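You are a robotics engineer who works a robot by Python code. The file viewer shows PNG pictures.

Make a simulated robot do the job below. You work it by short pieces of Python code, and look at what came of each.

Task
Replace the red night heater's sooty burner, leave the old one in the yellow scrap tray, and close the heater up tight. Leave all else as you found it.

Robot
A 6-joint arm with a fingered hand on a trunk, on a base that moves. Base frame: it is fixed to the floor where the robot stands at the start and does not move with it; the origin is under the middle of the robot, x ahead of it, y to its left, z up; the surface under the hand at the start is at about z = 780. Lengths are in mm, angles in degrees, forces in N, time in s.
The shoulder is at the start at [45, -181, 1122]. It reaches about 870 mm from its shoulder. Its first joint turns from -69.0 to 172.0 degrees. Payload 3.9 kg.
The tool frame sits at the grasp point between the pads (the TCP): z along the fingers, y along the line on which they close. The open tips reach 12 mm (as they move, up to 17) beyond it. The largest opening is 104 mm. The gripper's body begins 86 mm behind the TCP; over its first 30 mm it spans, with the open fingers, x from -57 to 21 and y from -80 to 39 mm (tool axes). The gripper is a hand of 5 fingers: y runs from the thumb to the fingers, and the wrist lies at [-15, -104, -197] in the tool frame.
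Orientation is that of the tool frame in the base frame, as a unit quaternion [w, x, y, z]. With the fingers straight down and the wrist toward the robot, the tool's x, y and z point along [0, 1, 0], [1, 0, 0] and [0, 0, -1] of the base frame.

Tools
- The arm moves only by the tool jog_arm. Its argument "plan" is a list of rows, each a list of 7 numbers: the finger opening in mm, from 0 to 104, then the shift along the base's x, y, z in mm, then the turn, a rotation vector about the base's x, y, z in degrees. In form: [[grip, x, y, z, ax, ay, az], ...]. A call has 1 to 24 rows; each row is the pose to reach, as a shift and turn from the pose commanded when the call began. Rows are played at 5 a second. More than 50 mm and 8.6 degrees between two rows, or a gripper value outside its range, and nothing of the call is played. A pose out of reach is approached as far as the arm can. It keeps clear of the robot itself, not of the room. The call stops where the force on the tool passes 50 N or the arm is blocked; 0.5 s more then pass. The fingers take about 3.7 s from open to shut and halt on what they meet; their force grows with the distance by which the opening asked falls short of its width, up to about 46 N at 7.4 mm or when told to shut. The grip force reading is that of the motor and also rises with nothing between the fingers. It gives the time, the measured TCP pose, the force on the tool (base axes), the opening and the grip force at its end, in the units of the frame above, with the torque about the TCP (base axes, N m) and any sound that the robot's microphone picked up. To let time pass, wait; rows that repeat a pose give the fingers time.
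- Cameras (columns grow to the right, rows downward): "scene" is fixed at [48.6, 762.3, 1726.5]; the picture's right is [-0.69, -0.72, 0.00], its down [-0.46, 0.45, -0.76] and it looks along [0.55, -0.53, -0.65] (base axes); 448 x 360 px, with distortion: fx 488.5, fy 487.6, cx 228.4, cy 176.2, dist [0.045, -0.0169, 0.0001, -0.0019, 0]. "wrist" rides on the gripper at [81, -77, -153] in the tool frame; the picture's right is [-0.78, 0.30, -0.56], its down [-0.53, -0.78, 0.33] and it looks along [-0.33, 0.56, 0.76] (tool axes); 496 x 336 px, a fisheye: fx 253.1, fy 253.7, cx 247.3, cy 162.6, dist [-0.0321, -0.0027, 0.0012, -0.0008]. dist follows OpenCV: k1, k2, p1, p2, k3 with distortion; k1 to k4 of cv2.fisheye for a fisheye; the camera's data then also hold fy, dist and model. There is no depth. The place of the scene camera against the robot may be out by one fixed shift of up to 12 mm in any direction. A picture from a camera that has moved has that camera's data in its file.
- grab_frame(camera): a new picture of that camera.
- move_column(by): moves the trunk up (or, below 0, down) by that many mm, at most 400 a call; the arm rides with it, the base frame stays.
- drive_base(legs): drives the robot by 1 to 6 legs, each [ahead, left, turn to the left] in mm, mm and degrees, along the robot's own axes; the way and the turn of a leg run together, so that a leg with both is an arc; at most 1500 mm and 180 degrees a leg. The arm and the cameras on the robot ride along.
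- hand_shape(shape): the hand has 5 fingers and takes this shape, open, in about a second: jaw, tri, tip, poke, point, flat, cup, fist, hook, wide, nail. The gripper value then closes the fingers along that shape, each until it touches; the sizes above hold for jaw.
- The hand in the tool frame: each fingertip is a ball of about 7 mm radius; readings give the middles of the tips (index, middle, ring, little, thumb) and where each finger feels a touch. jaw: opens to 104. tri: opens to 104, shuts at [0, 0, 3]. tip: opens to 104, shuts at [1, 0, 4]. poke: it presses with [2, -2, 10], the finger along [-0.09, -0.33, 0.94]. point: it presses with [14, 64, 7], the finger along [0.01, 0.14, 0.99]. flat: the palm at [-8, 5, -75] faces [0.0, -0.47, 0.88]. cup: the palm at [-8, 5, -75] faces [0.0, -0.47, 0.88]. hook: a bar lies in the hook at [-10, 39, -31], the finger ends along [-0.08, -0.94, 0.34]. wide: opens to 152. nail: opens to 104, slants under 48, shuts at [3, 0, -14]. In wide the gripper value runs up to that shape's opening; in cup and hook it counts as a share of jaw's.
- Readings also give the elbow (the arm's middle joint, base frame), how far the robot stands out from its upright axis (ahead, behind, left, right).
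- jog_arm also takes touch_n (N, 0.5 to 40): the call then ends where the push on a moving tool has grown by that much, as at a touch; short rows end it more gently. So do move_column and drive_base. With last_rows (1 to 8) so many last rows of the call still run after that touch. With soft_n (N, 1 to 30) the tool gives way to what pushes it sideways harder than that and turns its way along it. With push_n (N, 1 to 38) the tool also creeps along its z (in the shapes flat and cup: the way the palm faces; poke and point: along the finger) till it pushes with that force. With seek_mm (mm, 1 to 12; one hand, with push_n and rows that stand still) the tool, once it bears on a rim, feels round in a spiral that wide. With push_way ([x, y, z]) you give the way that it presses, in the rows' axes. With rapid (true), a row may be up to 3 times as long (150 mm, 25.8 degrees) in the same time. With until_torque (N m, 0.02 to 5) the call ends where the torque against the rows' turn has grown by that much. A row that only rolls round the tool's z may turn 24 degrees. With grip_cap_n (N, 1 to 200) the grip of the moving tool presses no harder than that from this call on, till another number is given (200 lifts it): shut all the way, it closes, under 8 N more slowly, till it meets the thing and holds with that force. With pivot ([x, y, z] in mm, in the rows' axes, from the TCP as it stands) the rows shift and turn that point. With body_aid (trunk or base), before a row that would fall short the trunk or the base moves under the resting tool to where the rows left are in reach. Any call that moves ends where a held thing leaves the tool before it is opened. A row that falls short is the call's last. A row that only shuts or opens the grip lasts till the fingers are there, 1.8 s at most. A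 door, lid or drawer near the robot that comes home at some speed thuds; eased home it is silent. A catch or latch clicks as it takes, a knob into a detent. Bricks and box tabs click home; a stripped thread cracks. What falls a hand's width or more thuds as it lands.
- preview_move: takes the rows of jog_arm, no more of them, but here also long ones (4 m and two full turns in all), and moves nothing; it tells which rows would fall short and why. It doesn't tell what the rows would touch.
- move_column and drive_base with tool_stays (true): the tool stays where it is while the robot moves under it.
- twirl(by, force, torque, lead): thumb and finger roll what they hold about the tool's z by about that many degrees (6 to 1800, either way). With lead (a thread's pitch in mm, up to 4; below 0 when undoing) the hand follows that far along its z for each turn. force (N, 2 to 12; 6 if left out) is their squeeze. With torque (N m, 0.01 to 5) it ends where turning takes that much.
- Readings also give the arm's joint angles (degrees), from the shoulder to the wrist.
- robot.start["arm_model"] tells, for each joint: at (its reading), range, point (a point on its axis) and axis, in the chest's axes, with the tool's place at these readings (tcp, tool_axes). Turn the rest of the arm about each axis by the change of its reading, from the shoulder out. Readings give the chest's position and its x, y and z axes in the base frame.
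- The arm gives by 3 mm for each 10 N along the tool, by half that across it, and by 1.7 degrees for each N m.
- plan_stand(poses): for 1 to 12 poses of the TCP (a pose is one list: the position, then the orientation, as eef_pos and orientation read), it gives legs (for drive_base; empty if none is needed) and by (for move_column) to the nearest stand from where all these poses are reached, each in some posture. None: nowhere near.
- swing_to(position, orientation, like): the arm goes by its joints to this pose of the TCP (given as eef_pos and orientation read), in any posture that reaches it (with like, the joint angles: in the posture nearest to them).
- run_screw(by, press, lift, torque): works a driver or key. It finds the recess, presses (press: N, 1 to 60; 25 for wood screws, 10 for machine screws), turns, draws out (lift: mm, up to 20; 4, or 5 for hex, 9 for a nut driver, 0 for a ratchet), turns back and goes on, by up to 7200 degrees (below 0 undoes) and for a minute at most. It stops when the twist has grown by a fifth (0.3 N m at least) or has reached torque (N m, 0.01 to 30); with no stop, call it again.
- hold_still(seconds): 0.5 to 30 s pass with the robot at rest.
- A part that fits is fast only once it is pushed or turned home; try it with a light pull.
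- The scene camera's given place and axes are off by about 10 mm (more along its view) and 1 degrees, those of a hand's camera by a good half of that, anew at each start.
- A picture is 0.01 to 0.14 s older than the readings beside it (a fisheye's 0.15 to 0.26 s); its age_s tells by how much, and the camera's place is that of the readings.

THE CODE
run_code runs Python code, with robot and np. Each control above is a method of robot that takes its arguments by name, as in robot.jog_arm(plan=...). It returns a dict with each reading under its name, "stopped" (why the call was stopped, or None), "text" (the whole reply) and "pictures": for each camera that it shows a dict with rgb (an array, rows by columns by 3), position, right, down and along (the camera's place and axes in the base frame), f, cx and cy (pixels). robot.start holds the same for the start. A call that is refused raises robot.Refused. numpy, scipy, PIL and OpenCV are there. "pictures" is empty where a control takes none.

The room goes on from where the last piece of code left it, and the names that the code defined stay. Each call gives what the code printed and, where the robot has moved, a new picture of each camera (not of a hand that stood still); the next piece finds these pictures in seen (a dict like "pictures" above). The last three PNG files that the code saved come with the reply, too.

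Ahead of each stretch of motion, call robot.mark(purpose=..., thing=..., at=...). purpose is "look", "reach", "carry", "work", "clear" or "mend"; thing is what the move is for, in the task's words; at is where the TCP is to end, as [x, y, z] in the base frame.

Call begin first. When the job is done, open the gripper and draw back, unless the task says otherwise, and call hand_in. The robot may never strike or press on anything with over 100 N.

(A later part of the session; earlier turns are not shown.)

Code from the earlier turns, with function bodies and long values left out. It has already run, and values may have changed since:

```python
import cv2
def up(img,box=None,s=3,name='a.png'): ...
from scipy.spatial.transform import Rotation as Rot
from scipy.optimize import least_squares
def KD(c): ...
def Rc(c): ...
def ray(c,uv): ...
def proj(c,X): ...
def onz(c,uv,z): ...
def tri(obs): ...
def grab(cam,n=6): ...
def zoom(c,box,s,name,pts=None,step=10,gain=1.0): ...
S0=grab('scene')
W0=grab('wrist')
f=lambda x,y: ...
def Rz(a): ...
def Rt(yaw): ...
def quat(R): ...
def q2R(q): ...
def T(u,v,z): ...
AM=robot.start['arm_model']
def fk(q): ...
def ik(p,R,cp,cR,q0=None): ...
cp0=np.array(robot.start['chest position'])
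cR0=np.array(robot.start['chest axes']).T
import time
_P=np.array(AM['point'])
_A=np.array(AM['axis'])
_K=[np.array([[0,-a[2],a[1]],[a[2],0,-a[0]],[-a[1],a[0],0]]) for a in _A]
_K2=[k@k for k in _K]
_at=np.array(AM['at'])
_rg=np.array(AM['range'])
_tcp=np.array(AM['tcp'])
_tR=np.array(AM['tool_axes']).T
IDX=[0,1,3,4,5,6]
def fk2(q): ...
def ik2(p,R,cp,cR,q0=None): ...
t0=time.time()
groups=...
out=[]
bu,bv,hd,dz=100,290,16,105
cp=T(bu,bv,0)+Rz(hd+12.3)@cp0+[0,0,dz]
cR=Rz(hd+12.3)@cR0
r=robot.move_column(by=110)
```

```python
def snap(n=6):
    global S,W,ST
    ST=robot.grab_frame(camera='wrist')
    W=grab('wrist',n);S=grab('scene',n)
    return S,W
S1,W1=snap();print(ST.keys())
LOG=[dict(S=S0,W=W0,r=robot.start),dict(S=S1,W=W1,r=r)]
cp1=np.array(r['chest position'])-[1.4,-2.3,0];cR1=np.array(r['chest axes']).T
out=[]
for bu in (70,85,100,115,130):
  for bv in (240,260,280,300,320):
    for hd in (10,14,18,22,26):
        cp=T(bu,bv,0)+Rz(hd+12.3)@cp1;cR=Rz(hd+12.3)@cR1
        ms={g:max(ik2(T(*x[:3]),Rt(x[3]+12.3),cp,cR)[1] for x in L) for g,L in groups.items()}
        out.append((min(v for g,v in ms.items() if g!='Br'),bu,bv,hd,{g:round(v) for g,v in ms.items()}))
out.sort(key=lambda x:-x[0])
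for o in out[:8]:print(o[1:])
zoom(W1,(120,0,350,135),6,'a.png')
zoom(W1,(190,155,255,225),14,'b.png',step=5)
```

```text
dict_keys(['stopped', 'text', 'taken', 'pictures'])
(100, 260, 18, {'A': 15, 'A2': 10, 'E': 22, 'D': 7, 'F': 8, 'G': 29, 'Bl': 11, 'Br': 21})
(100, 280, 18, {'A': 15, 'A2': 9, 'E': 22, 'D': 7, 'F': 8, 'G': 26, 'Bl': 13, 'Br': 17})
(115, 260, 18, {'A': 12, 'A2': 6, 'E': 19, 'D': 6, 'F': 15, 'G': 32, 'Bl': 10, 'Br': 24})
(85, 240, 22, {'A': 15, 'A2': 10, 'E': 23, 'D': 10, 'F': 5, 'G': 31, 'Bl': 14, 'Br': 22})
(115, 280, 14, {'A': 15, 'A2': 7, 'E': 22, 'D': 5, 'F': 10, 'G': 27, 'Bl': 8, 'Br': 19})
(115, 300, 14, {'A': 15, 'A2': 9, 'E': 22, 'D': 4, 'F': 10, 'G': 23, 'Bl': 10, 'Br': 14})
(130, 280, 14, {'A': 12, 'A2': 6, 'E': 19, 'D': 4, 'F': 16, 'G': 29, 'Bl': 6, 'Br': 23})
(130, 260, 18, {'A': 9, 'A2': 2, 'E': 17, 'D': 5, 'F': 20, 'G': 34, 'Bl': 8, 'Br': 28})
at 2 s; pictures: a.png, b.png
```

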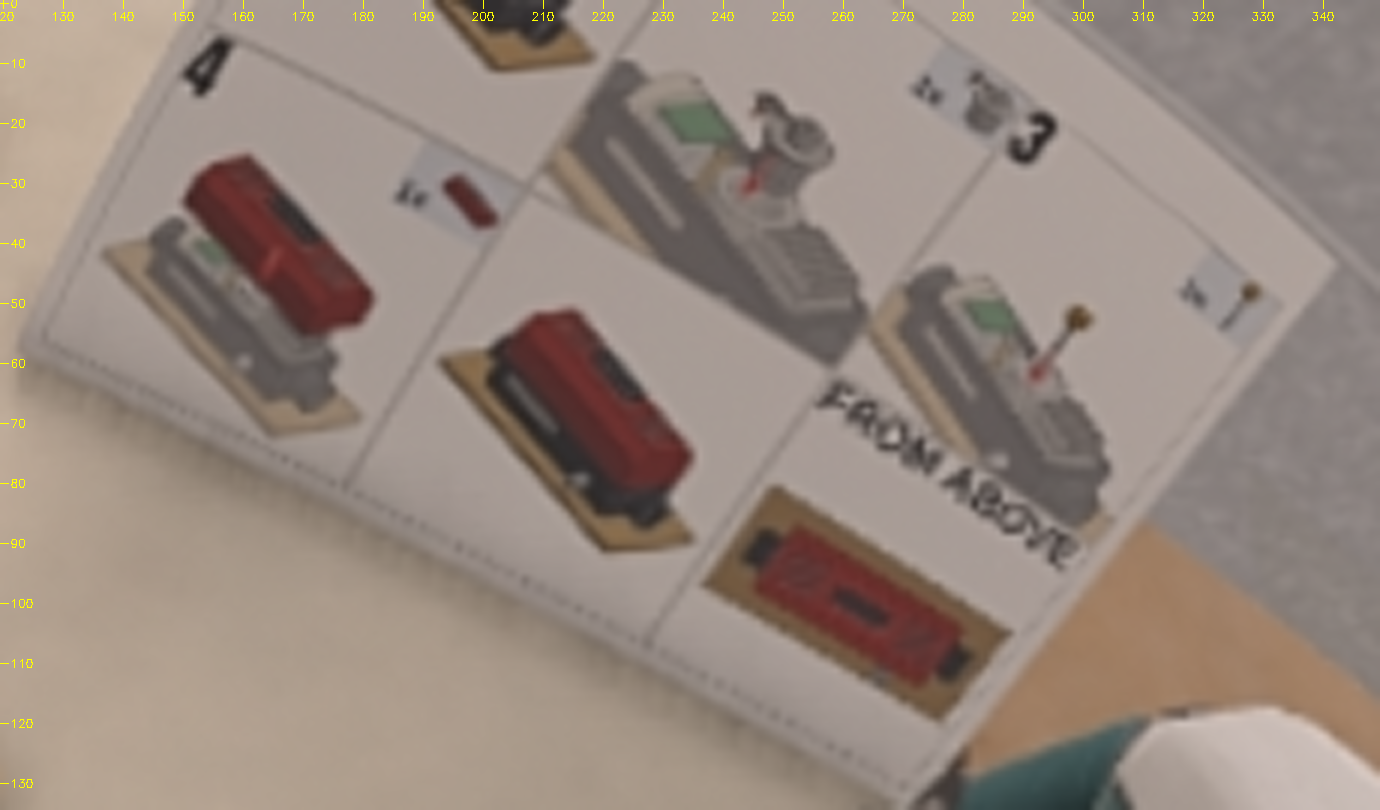

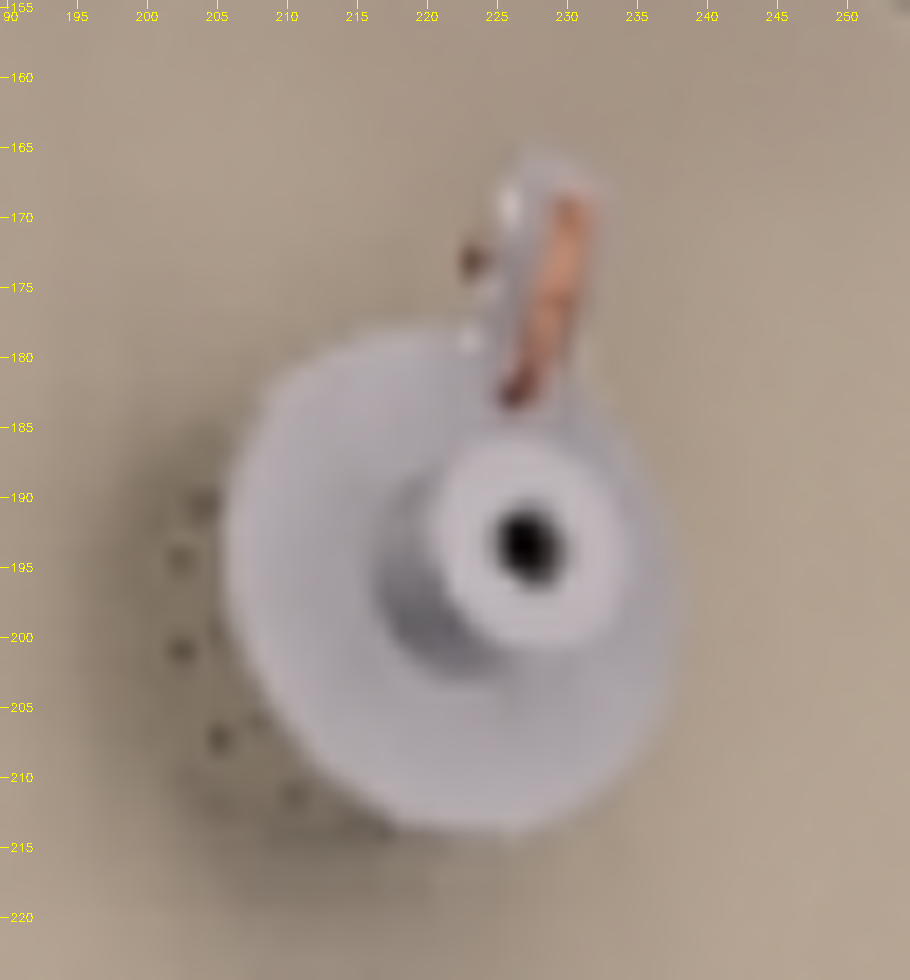

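```python
goal=T(105,265,0);mid=T(15,40,0);hd=30.3
tcp_mid=mid+Rz(hd)@(np.array(r['eef_pos'])-[1.4,-2.3,0]);print(tcp_mid,Rz(-12.3)@tcp_mid)
for s in np.linspace(0,1,6):
    b=mid+(goal-mid)*s;q,m,pts=ik2(tcp_mid,Rt(hd),b+Rz(hd)@cp1,Rz(hd)@cR1);print(q.round(),round(m),pts[2].round())
def leg_to(cur,xy,h):
    th=h-cur[2];d=Rz(-cur[2]-th/2)@np.array([xy[0]-cur[0],xy[1]-cur[1],0]);d/=np.sinc(np.radians(th/2)/np.pi)
    return [float(d[0]),float(d[1]),float(th)]
lg=leg_to(r['robot x, y, heading'],mid,hd);print(lg)
r=robot.drive_base(legs=[lg]);print(r['text'])
S2,W2=snap();LOG.append(dict(S=S2,W=W2,r=r))
zoom(W2,(0,0,496,336),3,'a.png',step=20)
```

```text
[ 594.24  200.51 1060.  ] [ 623.31   69.31 1060.  ]
[  49.  -12.    0.   96.  -12. -105.   -1.] 10 [ 301.   83. 1036.]
[  45.   -6.    0.  104.   -6. -111.   -2.] 4 [ 318.   99. 1018.]
[  42.    2.    0.  113.    2. -115.    1.] -2 [ 337.  101. 1002.]
[  38.   13.    0.  120.   14. -115.    7.] -15 [357.  83. 991.]
[  31.   30.    0.  127.   33. -114.   19.] 1 [370.  26. 999.]
[ 15.  64.   0. 133.  55. -88.  38.] 11 [ 356.  -92. 1103.]
[16.374982056772215, 42.299210612208405, 30.400000000000002]
time: 4.0
eef_pos: [597.0, 192.4, 1061.5]
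orientation: [0.001, 0.503, 0.864, 0.0]
force: [0.6, -0.1, -0.3]
wrist_torque: [0.01, 0.03, 0.02]
gripper_width: 103.8
grasp_force: 0.0
shape: jaw
fingertips: [[5.7, 57.8, 2.7], [-10.1, 58.9, 4.3], [-28.5, 58.9, 0.3], [-42.6, 57.1, -19.0], [-0.6, -58.4, 2.1]]
joint angles: [48.9, -11.8, 0.0, 96.2, -12.2, -105.8, -1.4]
elbow: [301.7, 81.9, 1037.3]
trunk travel left (down, up): [-342.0, 115.0]
robot x, y, heading: [7.4, 43.8, 29.7]
stands out: [664.0, 307.0, 284.0, 284.0]
chest position: [-9.0, 33.9, 1237.9]
chest axes: [[0.8691, 0.4932, -0.0382], [-0.4934, 0.8698, 0.0021], [0.0343, 0.0171, 0.9993]]
at 4 s; pictures: scene, wrist, a.png
```

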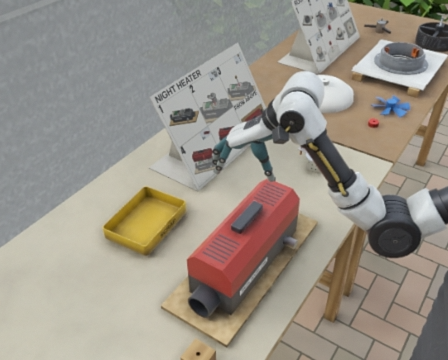

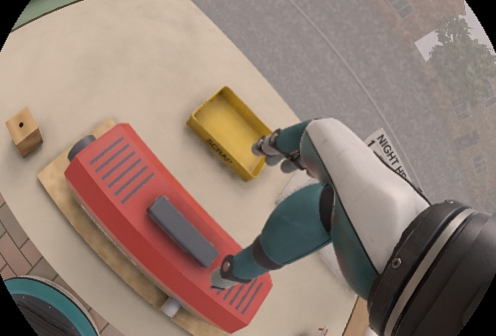

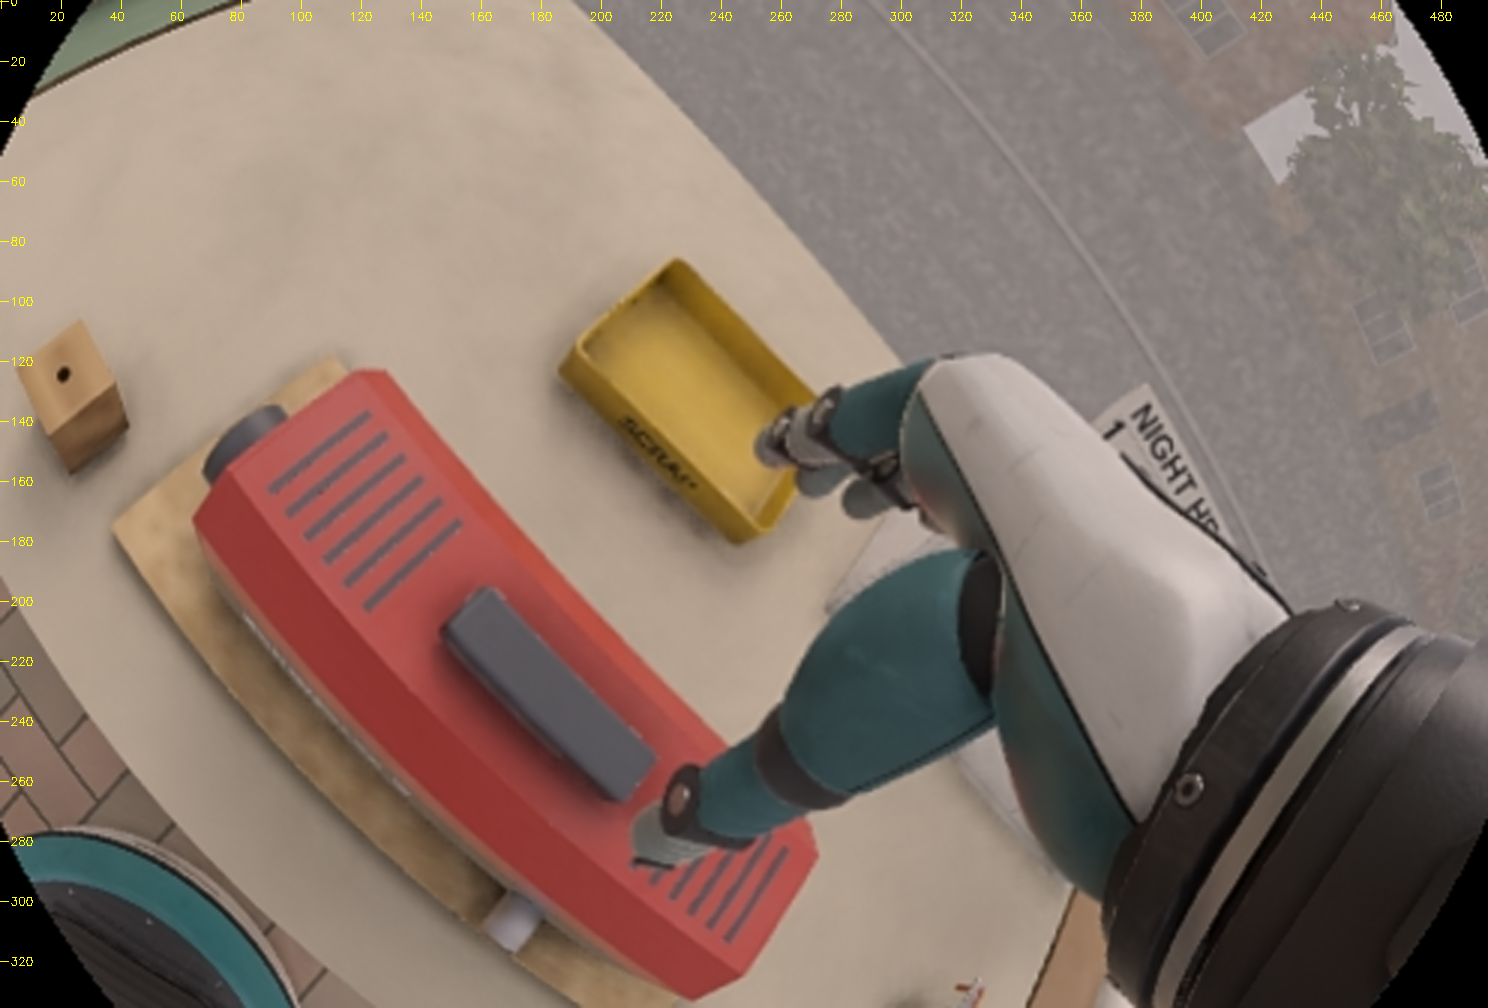

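```python
zoom(W2,(55,110,285,336),5,'a.png')
zoom(W2,(0,95,60,185),10,'b.png',step=5)
zoom(S0,(220,190,275,245),16,'c.png',step=5)
print(tri([(S0,(197.7,353.2)),(W2,f(63.5,374.5))]))
for a,b in [((230.5,225.5),f(493,586)),((239.3,229.7),f(451,626)),((262.2,203.8),f(622,803)),((253.7,200),f(660,759)),((221.5,270.5),f(234,472)),((194,255),f(385,371)),((267.5,178),f(819,856)),((292.5,188.3),f(746,975))]:
    print(tri([(S0,a),(W2,b)]))
print(tri([(W0,f(250,107)),(W2,f(819,856))]),tri([(W0,f(126,272)),(W2,f(746,975))]))
print([ (Rz(-12.3)@onz(W2,p,780)).round() for p in [f(32,97),f(275,2)]])
```

```text
(array([458.95, 452.23, 842.5 ]), [array([-0.9, -0.3]), array([-0.6,  1. ])])
(array([587.39, 238.44, 950.62]), [array([-0.6, -0.3]), array([-0.7,  1.1])])
(array([565.09, 233.76, 950.7 ]), [array([-0.7, -0.3]), array([-0.8,  1.4])])
(array([577.58, 148.54, 963.55]), [array([-0.8, -0.2]), array([-0.5,  1.6])])
(array([600.38, 152.24, 962.73]), [array([-0.7, -0.3]), array([-0.7,  1.3])])
(array([522.5 , 326.96, 929.79]), [array([-0.6, -0.2]), array([-0.6,  1. ])])
(array([597.49, 339.25, 928.03]), [array([-1.4, -1.1]), array([-2.1,  2.3])])
(array([630.5 ,  74.58, 964.94]), [array([-1.1, -0.3]), array([-0.8,  2. ])])
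(array([580.62,  40.75, 939.86]), [array([-2. ,  0.6]), array([0.7, 3.5])])
(array([659.47,  48.61, 920.45]), [array([-0.6,  0.6]), array([ 0.5, -0.2])]) (array([589.24,  32.76, 920.42]), [array([ 0.2, -0.3]), array([-0.2,  0.1])])
[array([612., 645., 780.]), array([851., 627., 780.])]
at 4 s; pictures: a.png, b.png, c.png
```

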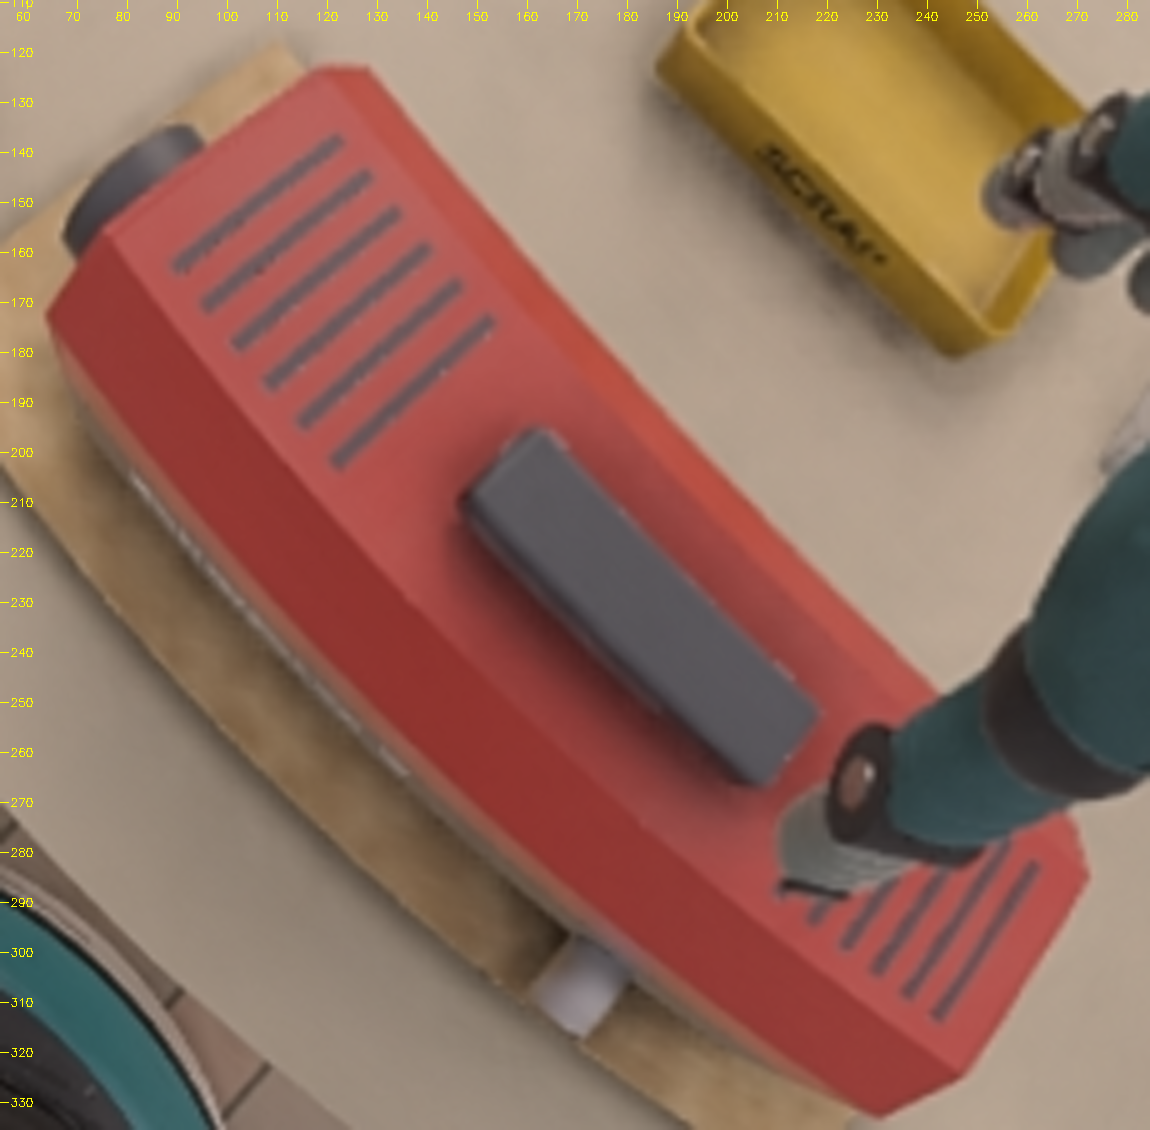

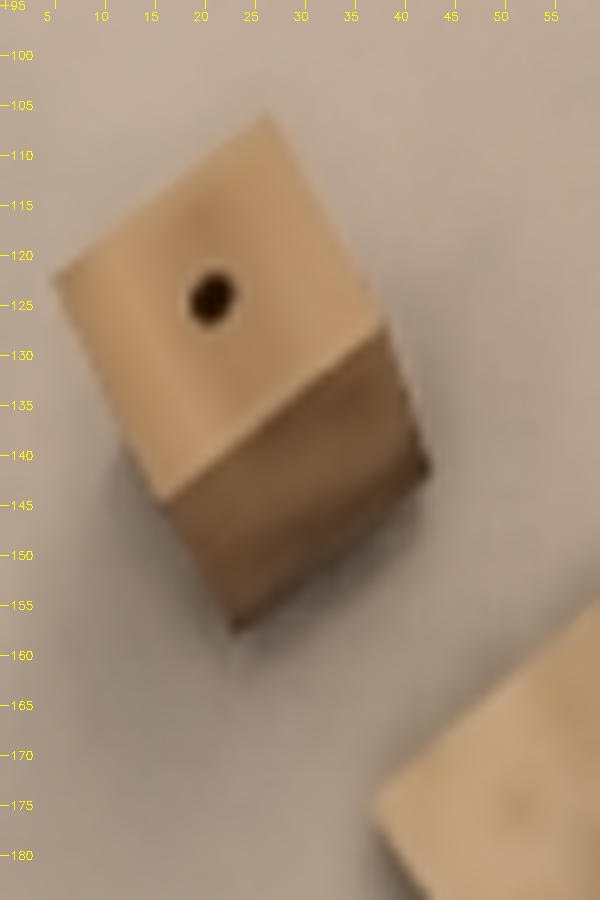

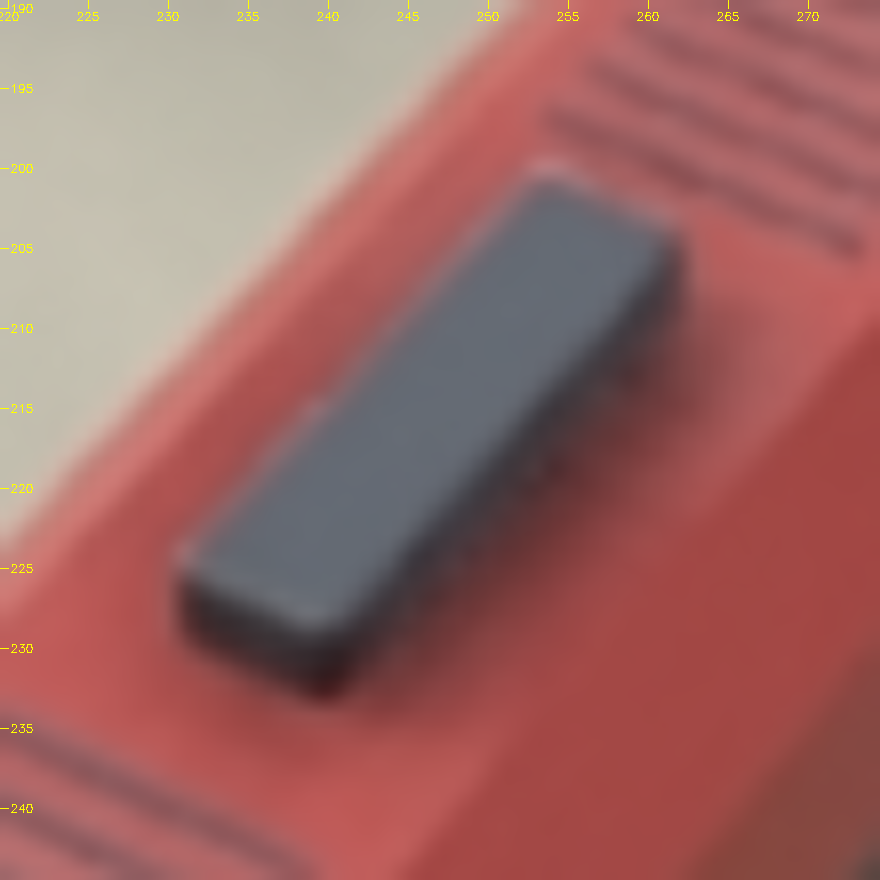

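```python
from scipy.spatial.transform import Slerp
def pose(r): return np.array(r['eef_pos'],float),q2R(r['orientation'])
def yawof(R): return np.degrees(np.arctan2(R[1,1],R[0,1]))
def brief(r):
    p,R=pose(r)
    ex=[l for l in r['text'].split('\n') if l.split(':')[0] not in ('time','eef_pos','orientation','force','wrist_torque','gripper_width','grasp_force','shape','fingertips','joint angles','elbow','trunk travel left (down, up)','robot x, y, heading','stands out','chest position','chest axes')]
    print('t',r['time'],'p',p,'yaw %.1f'%yawof(R),'z',R[:,2].round(3).tolist(),'F',r['force'],'T',r['wrist_torque'],'w',r['gripper_width'],'gf',r['grasp_force'],'q',np.round(r['joint angles']).astype(int).tolist(),ex)
def mkrows(r,wps,v=35,w=6.5,smooth=0,ease=True,n=None):
    # wps: (pos,R,grip); constant-ish speed, rounded corners
    p0,Rr=pose(r);g0=GR[0]
    Ps=[p0]+[np.array(x[0],float) for x in wps];Rs=[Rr]+[x[1] if x[1] is not None else Rr for x in wps];Gs=[g0]+[x[2] for x in wps]
    d=[max(np.linalg.norm(Ps[i+1]-Ps[i])/v,np.degrees(Rot.from_matrix(Rs[i+1]@Rs[i].T).magnitude())/w,1e-3) for i in range(len(wps))]
    s=np.r_[0,np.cumsum(d)];N=n or max(1,int(np.ceil(s[-1]*(1.2 if ease else 1))))
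    t=np.arange(1,N+1)/N
    if ease: t=t-0.3*np.sin(2*np.pi*t)/(2*np.pi)
    t=np.clip(t*s[-1],0,s[-1]);Ps=np.array(Ps);sl=Slerp(s,Rot.from_matrix(Rs));rows=[]
    for x in t:
        h=min(smooth,x,s[-1]-x);xs=np.linspace(x-h,x+h,9)
        p=np.array([np.interp(xs,s,Ps[:,k]).mean() for k in range(3)])
        rv=Rot.from_matrix(sl(x).as_matrix()@Rr.T).as_rotvec(degrees=True)
        rows.append([float(np.interp(x,s,Gs))]+(p-p0).tolist()+rv.tolist())
    return rows
GR=[104]
def go(wps,v=35,w=6.5,smooth=0,ease=True,n=None,preview=False,**kw):
    global r
    rows=mkrows(r,wps,v,w,smooth,ease,n)
    if preview: print(len(rows),robot.preview_move(plan=rows)['text']);return
    r=robot.jog_arm(plan=rows,**kw);GR[0]=rows[-1][0];brief(r)
def jog(rows,**kw):
    global r
    r=robot.jog_arm(plan=[[float(x) for x in a] for a in rows],**kw);GR[0]=rows[-1][0];brief(r)
tp=np.array([588,188,1005.])
for s in np.linspace(0,1,6):
    b=mid+(goal-mid)*s;q,m,pts=ik2(tp,Rt(12.3),b+Rz(hd)@cp1,Rz(hd)@cR1);print(q.round(),round(m),pts[2].round())
go([(tp,Rt(12.3),70)],n=5)
S3,W3=snap();LOG.append(dict(S=S3,W=W3,r=r))
lg=leg_to(r['robot x, y, heading'],goal,30.0);print(lg)
r=robot.drive_base(legs=[lg],tool_stays=True);print(r['text'])
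S4,W4=snap();LOG.append(dict(S=S4,W=W4,r=r))
zoom(W4,(0,0,496,336),3,'a.png',step=20)
```

```text
[ 41. -16.   0.  95. -27. -97.  12.] 7 [ 260.   86. 1007.]
[  37.  -11.    0.  104.  -22. -102.    9.] 12 [272. 104. 988.]
[  33.   -4.    0.  112.  -15. -107.   10.] 8 [289. 111. 970.]
[  29.    6.    0.  120.   -6. -111.   13.] 4 [306. 101. 957.]
[  23.   20.    0.  127.    9. -112.   23.] 3 [321.  60. 956.]
[  10.   46.    0.  134.   30. -101.   43.] 10 [ 327.  -38. 1012.]
t 6.1 p [ 586.3  190.6 1013.1] yaw 14.4 z [-0.002, -0.003, -1.0] F [0.5, -0.1, -0.4] T [0.0, 0.0, 0.01] w 71.8 gf 0.0 q [42, -17, 0, 96, -26, -99, 9] ["out of reach, approached as far as the arm can: row 5 (row 5: the arm would meet the robot's body; short by 7.0 mm and 2.0 degrees)", "joints allow a turn about the tool's z of: [0.0, -80.0]"]
[151.63870079433673, 186.83074286680394, 0.3999999999999986]
time: 11.5
eef_pos: [585.1, 180.9, 1013.9]
orientation: [0.001, 0.613, 0.79, -0.001]
force: [0.8, -0.5, -0.4]
wrist_torque: [0.01, 0.02, 0.01]
gripper_width: 71.9
grasp_force: 0.1
shape: jaw
fingertips: [[6.1, 40.6, 4.2], [-11.5, 42.1, 4.2], [-26.8, 42.9, -0.2], [-41.8, 42.0, -11.6], [0.4, -42.8, 2.9]]
joint angles: [12.0, 46.1, 0.0, 135.0, 32.8, -102.1, 41.6]
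elbow: [331.3, -43.8, 1015.5]
trunk travel left (down, up): [-342.0, 115.0]
robot x, y, heading: [42.6, 277.8, 29.6]
stands out: [489.0, 325.0, 294.0, 503.0]
chest position: [29.6, 266.0, 1238.2]
chest axes: [[0.8694, 0.4927, -0.0368], [-0.4929, 0.8701, 0.0029], [0.0334, 0.0156, 0.9993]]
at 11 s; pictures: scene, wrist, a.png
```

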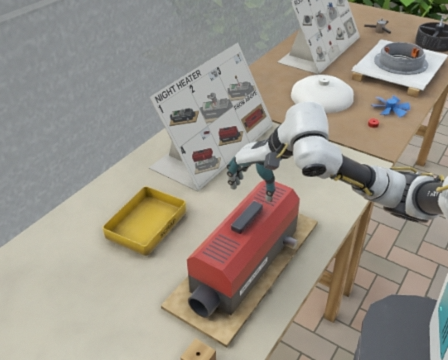

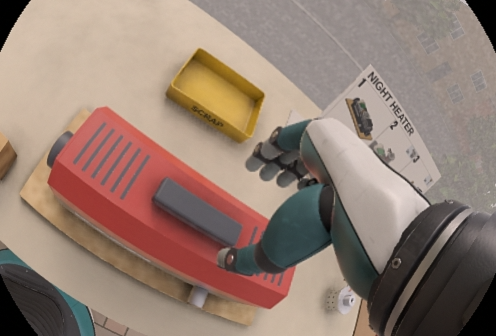

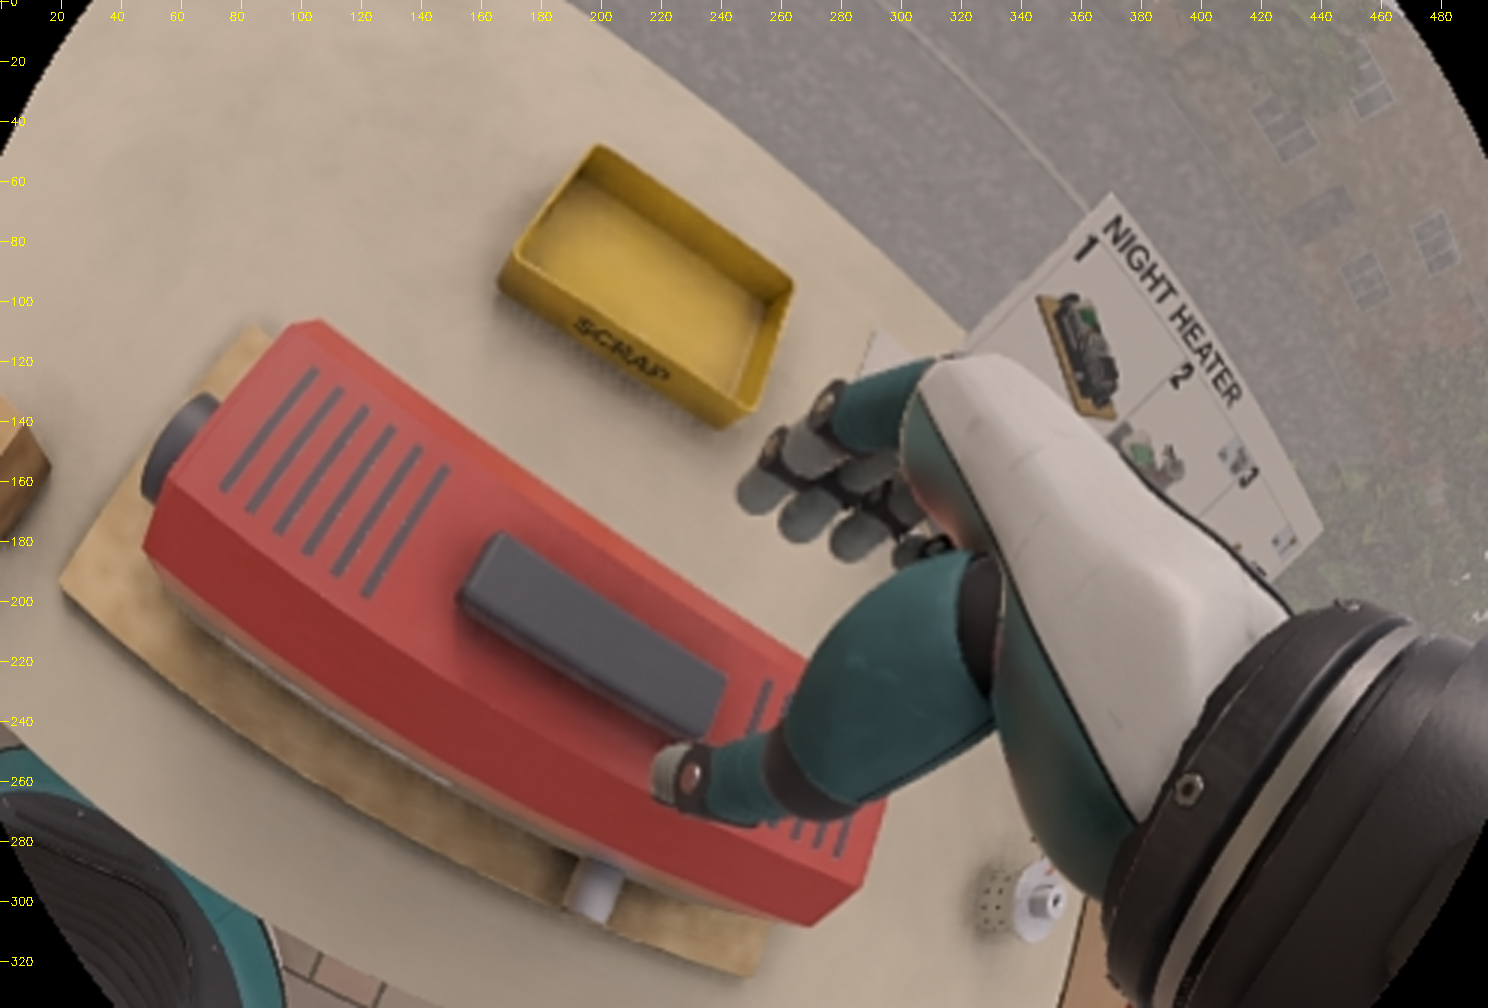

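```python
zoom(W4,(10,100,300,330),5,'a.png')
zoom(W0,(0,0,150,220),6,'b.png')
zoom(W1,(0,0,150,225),6,'c.png')
```

```text
at 11 s; pictures: a.png, b.png, c.png
```

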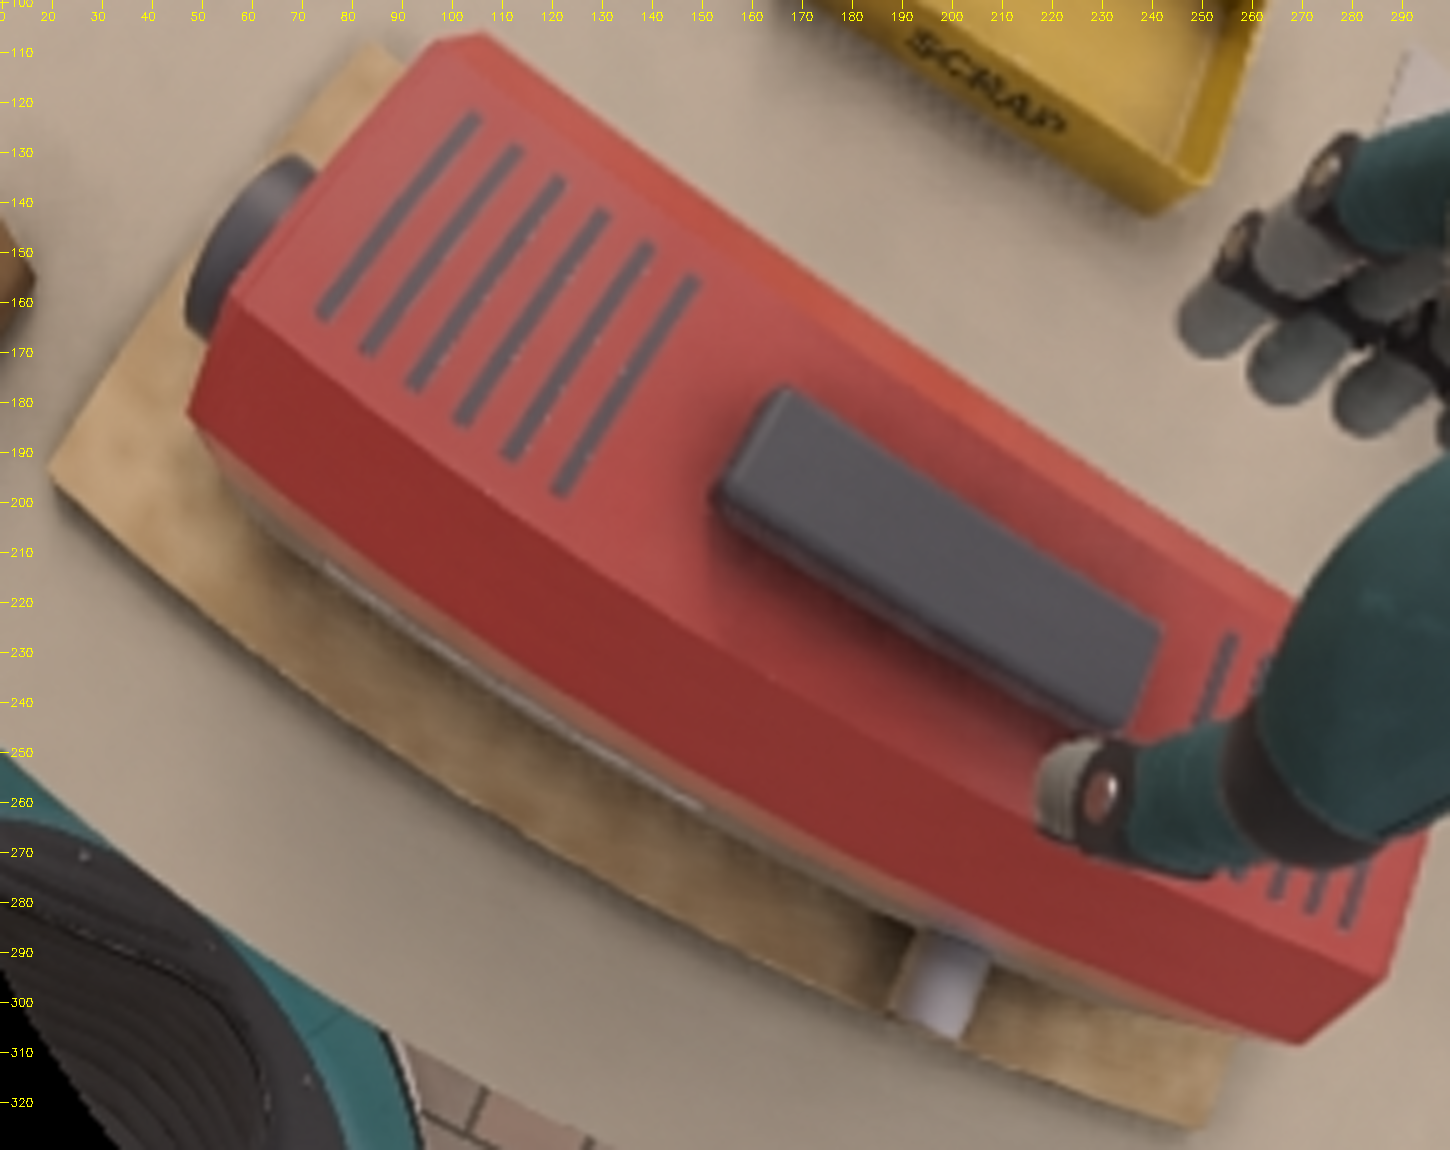

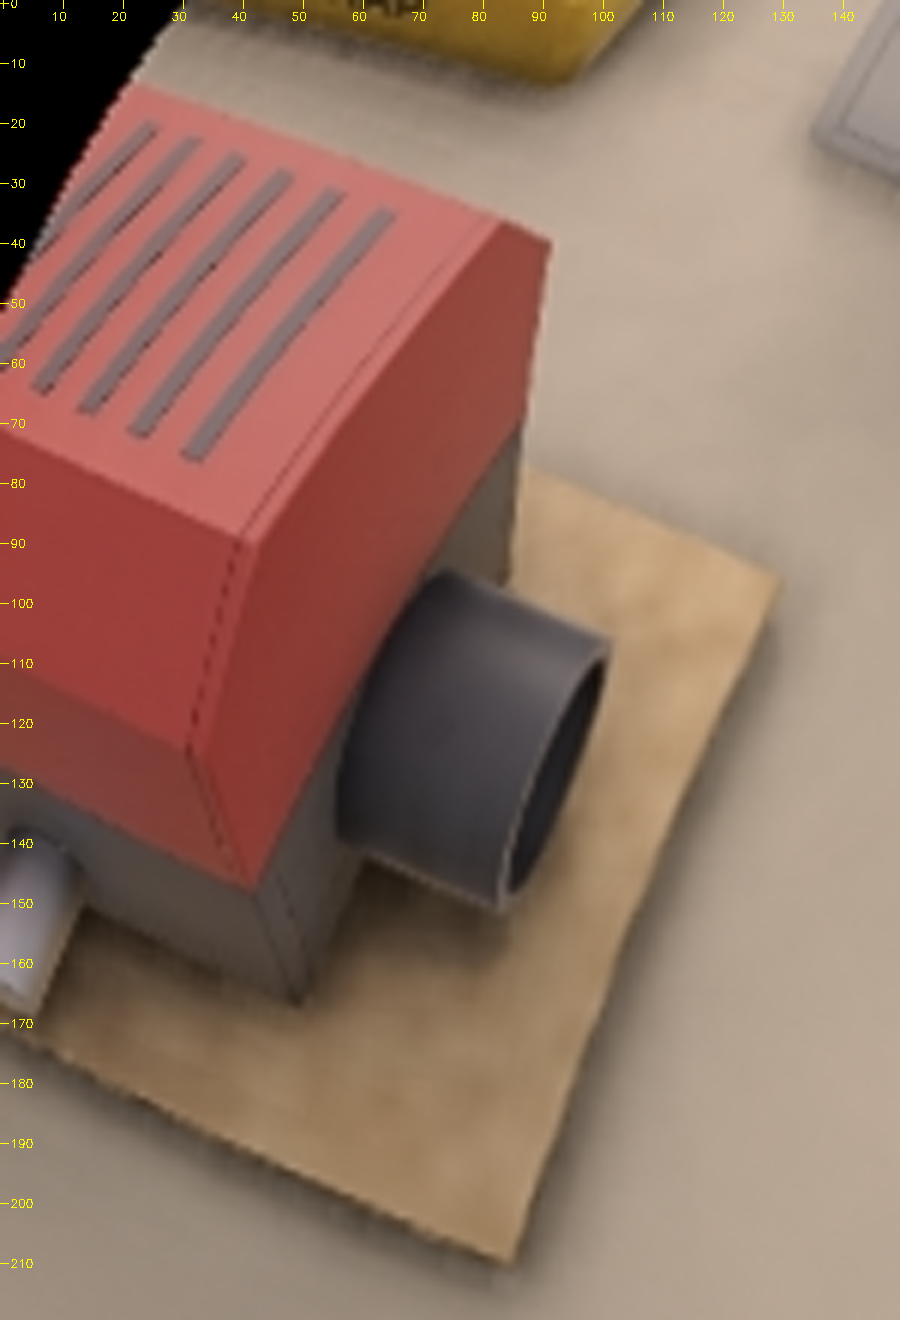

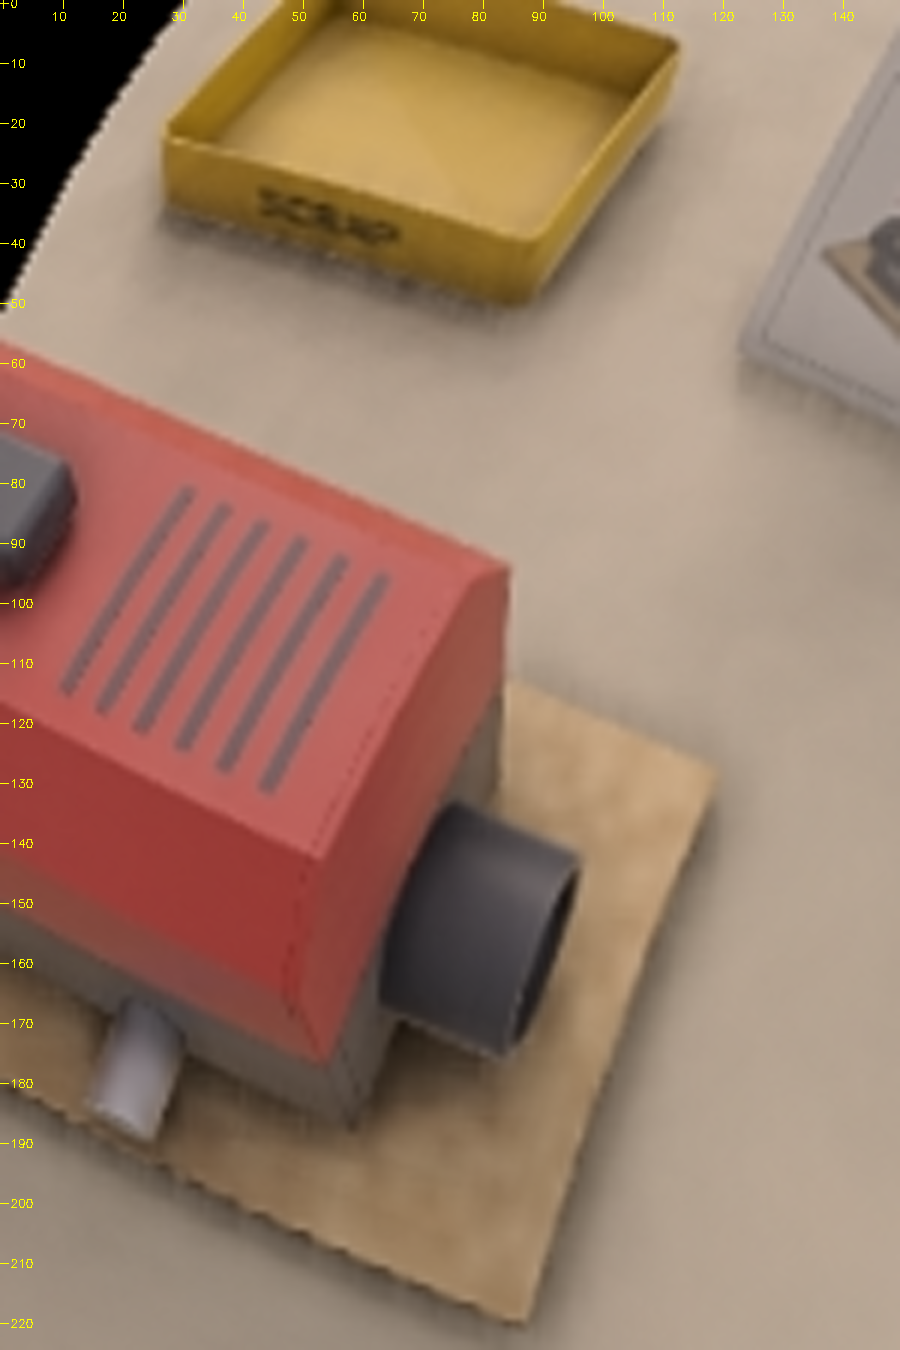

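```python
def Z(b,s): return lambda x,y:(np.array([x,y])+.5)/s-.5+np.array(b)
V={'S':S0,'W0':W0,'W1':W1,'W2':W2,'W4':W4}
OB=[] # view, key, uv, sigma
def add(v,z,d,sg=.4):
    for k,p in d.items(): OB.append((v,k,z(*p),sg))
def slots(side,uf,L,ks=None): return {('slot',side,uf,k):p for k,p in zip(ks or range(6),L)}
z=Z((10,100),5)
add('W4',z,{**slots(1,-1,[(322,319),(365,355),(412,390),(460,427),(509,461),(558,497)]),**slots(1,1,[(475,113),(517,145),(560,176),(604,209),(648,242),(694,276)]),**slots(-1,1,[(1232,632)],[5]),**slots(-1,-1,[(1345,929),(1310,914),(1275,899)]),
 ('top',1,-1):(233,291),('top',1,1):(434,42),('sh',1,1):(484,32),('sh',1,-1):(186,412),('top',-1,-1):(1387,976),('sh',-1,-1):(1300,1046),('bd',1,-1):(46,472),('bd',1,1):(366,40),('bd',-1,-1):(1203,1130),'blkb':(36,280)})
add('W4',z,{('h',1,1):(787,382),('h',1,-1):(722,482),('h',-1,1):(1166,629)},.8)
z=Z((55,110),5)
add('W2',z,{**slots(1,-1,[(176,270),(204,309),(235,349),(267,388),(300,427),(334,467)]),**slots(1,1,[(342,138),(371,172),(400,208),(430,245),(461,281),(493,317)]),**slots(-1,-1,[(939,1020),(907,997),(876,975),(845,949)]),**slots(-1,1,[(1033,863)]),
 ('top',1,-1):(108,230),('top',1,1):(320,67),('sh',1,1):(368,66),('sh',1,-1):(45,316),('top',-1,1):(1090,877),('top',-1,-1):(964,1075),('sh',-1,-1):(881,1119),('bd',1,1):(281,38)})
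add('W2',z,{('h',1,1):(542,424),('h',1,-1):(472,494),('h',-1,1):(824,714),('h',-1,-1):(762,790)},.8)
add('W2',Z((0,95),10),{'blk':(212,298),'blkb':(432,472),('bd',1,-1):(368,805),'blkc':(386,322),'blkd':(162,502)})
z=Z((0,0),6)
add('W0',z,{**slots(-1,1,[(387,210),(336,189),(286,171),(239,153),(194,137),(150,123)]),**slots(-1,-1,[(191,460),(138,436),(87,413),(40,391)]),('top',-1,1):(503,219),('sh',-1,1):(552,242),('top',-1,-1):(260,545),('sh',-1,-1):(206,757),('low',-1,-1):(256,891),('low',-1,1):(523,425),('bd',-1,1):(784,578),('bd',-1,-1):(513,1262)})
add('W1',z,{**slots(-1,1,[(382,573),(341,555),(301,537),(263,520),(225,503),(189,487)]),**slots(-1,-1,[(267,793),(224,772),(181,751),(141,733),(102,714),(65,695)]),('top',-1,1):(476,574),('sh',-1,1):(511,566),('top',-1,-1):(322,859),('low',-1,-1):(328,1066),('bd',-1,1):(719,769),('bd',-1,-1):(527,1325)})
z=Z((160,165),6)
add('S',z,{('top',1,-1):(376,636),('top',1,1):(207,545),('sh',1,1):(161,567),('sh',1,-1):(430,706),('low',1,-1):(427,799),('low',1,1):(171,661),('top',-1,1):(646,80),('top',-1,-1):(797,144),('sh',-1,-1):(839,204),('low',-1,-1):(828,305),
 **slots(1,1,[(256,523),(353,417)],[0,5]),**slots(1,-1,[(387,587),(480,481)],[0,5]),**slots(-1,1,[(641,109),(565,193)],[0,5]),**slots(-1,-1,[(757,158),(686,246)],[0,5]),('bd',1,1):(5,848),('bd',1,-1):(402,1083),('bd',-1,-1):(947,342),'blk':(229,1133),'blkc':(214,1040),'blkd':(335,1115)})
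add('S',Z((285,130),16),{'nb':(522,331)},.2);add('W0',Z((215,135),11),{'nb':(562,455)});add('W1',Z((190,155),14),{'nb':(529,546)},.2);add('W4',f,{'nb':(1054,901),'cardR':(1325,527),'cardL':(1111,192)})
add('S',Z((140,35),7),{'cardR':(685,52),'cardL':(68,430)},.5);add('W0',f,{'cardR':(1128,60)},.5);add('W1',Z((120,0),6),{'cardR':(1338,264)},.5)
KN={}
p4,R4=pose(LOG[4]['r'])
for i,p in enumerate([(1211,325),(1281,372),(1365,405)]):
    KN['tip%d'%i]=p4+R4@np.array(LOG[4]['r']['fingertips'][i]);add('W4',Z((10,100),5),{'tip%d'%i:p},2)
MN=dict(cx=588,cy=185,yaw=12.3,zt=925,L=153,wt=35,wb=56,zs=903,zl=848,ws=25,s0=133,ds=12,hl=48,hw=12,hz=944,bl=215,bw=88,bz=788)
def mpt(m,k):
    t,sv,su=k[:3]
    l={'top':(m['wt'],m['L'],m['zt']),'sh':(m['wb'],m['L'],m['zs']),'low':(m['wb'],m['L'],m['zl']),'h':(m['hw'],m['hl'],m['hz']),'bd':(m['bw'],m['bl'],m['bz'])}.get(t) or (m['ws'],m['s0']-k[3]*m['ds'],m['zt']+.3)
    return Rz(m['yaw'])@np.array([su*l[0],sv*l[1],l[2]])+[m['cx'],m['cy'],0]
def adj(c,e):
    R=Rc(c);U,_,Vt=np.linalg.svd(R);R=U@Vt
    R2=Rot.from_rotvec(np.radians(e[3:])).as_matrix().T@R
    d=dict(c);d['position']=c['position']+R.T@e[:3];d['right'],d['down'],d['along']=R2;return d
def BA(pv=(.6,.12),verbose=True):
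    global EW,ES,M,FP,VC
    fk_=sorted({k for v,k,_,_ in OB if isinstance(k,str) and k not in KN})
    fk_=[k for k in fk_ if sum(o[1]==k for o in OB)>1]
    ob=[o for o in OB if not isinstance(o[1],str) or o[1] in fk_ or o[1] in KN]
    wv=[v for v in V if v!='S']
    x0=np.r_[np.zeros(12+6*len(wv)),list(MN.values()),np.ravel([tri([(V[v],uv) for v,k2,uv,_ in OB if k2==k])[0] for k in fk_])]
    def unpack(x):
        C={'S':adj(V['S'],x[6:12])}
        for i,v in enumerate(wv):C[v]=adj(V[v],x[:6]+x[12+6*i:18+6*i])
        n=12+6*len(wv);m=dict(zip(MN,x[n:n+len(MN)]));fp=dict(zip(fk_,x[n+len(MN):].reshape(-1,3)));return C,m,{**fp,**KN}
    byv={v:[o for o in ob if o[0]==v] for v in V}
    def res(x):
        C,m,fp=unpack(x);o=[]
        for v,L in byv.items():
            if L:o.append(((proj(C[v],[fp[k] if isinstance(k,str) else mpt(m,k) for _,k,_,_ in L])-[a[2] for a in L])/np.array([a[3] for a in L])[:,None]).ravel())
        return np.r_[np.concatenate(o),x[:3]/4,x[3:6]/.5,x[6:9]/10,x[9:12]/.8,(x[12:12+6*len(wv)].reshape(-1,6)/np.repeat(pv,3)).ravel()]
    s=least_squares(res,x0,loss='soft_l1',f_scale=2,x_scale='jac');VC,M,FP=unpack(s.x);EW=s.x[:6];ES=s.x[6:12]
    sd=np.sqrt(np.diag(np.linalg.inv(s.jac.T@s.jac)))
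    print('rms',np.sqrt(np.mean(s.fun**2)),'EW',EW,sd[:6],'ES',ES)
    if verbose:
        for i,v in enumerate(wv):print(v,s.x[12+6*i:18+6*i])
        n=12+6*len(wv);print({k:(round(float(v),1),round(float(sd[n+i]),1)) for i,(k,v) in enumerate(M.items())});print({k:FP[k].round(1).tolist() for k in fk_})
        for v,k,uv,sg in ob:
            e=proj(VC[v],FP[k] if isinstance(k,str) else mpt(M,k))-uv
            if np.linalg.norm(e)>1:print('  big',v,k,e)
BA()
```

```text
rms 0.7349767976192906 EW [ 1.45 -1.2  -3.17 -0.25  0.37 -0.14] [1.15 1.03 3.32 0.13 0.12 0.13] ES [-8.46 13.58 -5.74  0.42  0.12  0.02]
W0 [-0.13  0.09  0.49 -0.09  0.02 -0.01]
W1 [ 0.06 -0.38 -0.89  0.05  0.04  0.02]
W2 [-0.5   0.12 -0.87  0.01 -0.11 -0.04]
W4 [0.64 0.13 1.35 0.01 0.06 0.02]
{'cx': (590.5, 2.4), 'cy': (189.1, 1.3), 'yaw': (12.4, 0.2), 'zt': (923.5, 3.1), 'L': (155.0, 0.5), 'wt': (35.8, 0.2), 'wb': (57.7, 0.3), 'zs': (899.2, 3.2), 'zl': (845.3, 3.4), 'ws': (28.1, 0.1), 's0': (135.7, 0.5), 'ds': (12.1, 0.1), 'hl': (48.8, 0.4), 'hw': (12.4, 0.4), 'hz': (940.4, 3.2), 'bl': (220.7, 0.8), 'bw': (90.1, 0.4), 'bz': (783.5, 3.6)}
{'blk': [459.1, 458.8, 833.5], 'blkb': [488.3, 441.6, 770.2], 'blkc': [488.7, 439.9, 832.8], 'blkd': [440.1, 429.3, 832.9], 'cardL': [1023.9, 127.7, 1039.0], 'cardR': [1102.2, -286.6, 1039.5], 'nb': [706.1, -235.3, 839.9]}
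  big W4 ('h', 1, -1) [0.52 0.88]
  big W2 ('slot', -1, 1, 0) [ 1.14 -0.07]
  big W2 ('h', -1, -1) [ 1.09 -0.29]
  big W1 ('top', -1, 1) [-1.01  0.72]
  big S ('low', -1, -1) [-0.2  -1.12]
  big W4 tip1 [1.36 0.27]
at 11 s; pictures: none, as the robot has not moved
```

```python
YH=12.4
hp=np.array([M['cx'],M['cy'],0])+Rz(YH)@[0,2,0]
robot.mark(purpose='reach',thing="red night heater's cover",at=[float(hp[0]),float(hp[1]),936])
go([(hp+[0,0,985],Rt(YH),52),(hp+[0,0,952],Rt(YH),42)],n=6,smooth=.3)
S5,W5=snap();LOG.append(dict(S=S5,W=W5,r=r));print(r['fingertips'])
keys=[(t,a,b) for t in('top','sh','h','bd') for a in(1,-1) for b in(1,-1)]+[('slot',a,b,k) for a in(1,-1) for b in(1,-1) for k in range(6)]
def tipsw(r):
    p,R=pose(r);return np.array(r['fingertips'])@R.T+p
zoom(W5,(0,60,360,310),4,'a.png',pts=proj(adj(W5,EW),np.r_[[mpt(M,k) for k in keys],tipsw(r)]))
```

```text
t 13.9 p [591.3 193.  952.8] yaw 12.5 z [-0.003, 0.003, -1.0] F [-0.7, 0.7, -0.3] T [0.01, 0.04, -0.02] w 41.3 gf 0.1 q [9, 31, 0, 129, 17, -99, 31] ["joints allow a turn about the tool's z of: [50.0, -110.0]"]
[[6.1, 26.5, 4.0], [-10.2, 28.8, 4.0], [-26.8, 29.1, -0.3], [-42.0, 30.7, -13.1], [-0.4, -29.0, 3.2]]
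at 14 s; pictures: scene, wrist, a.png
```

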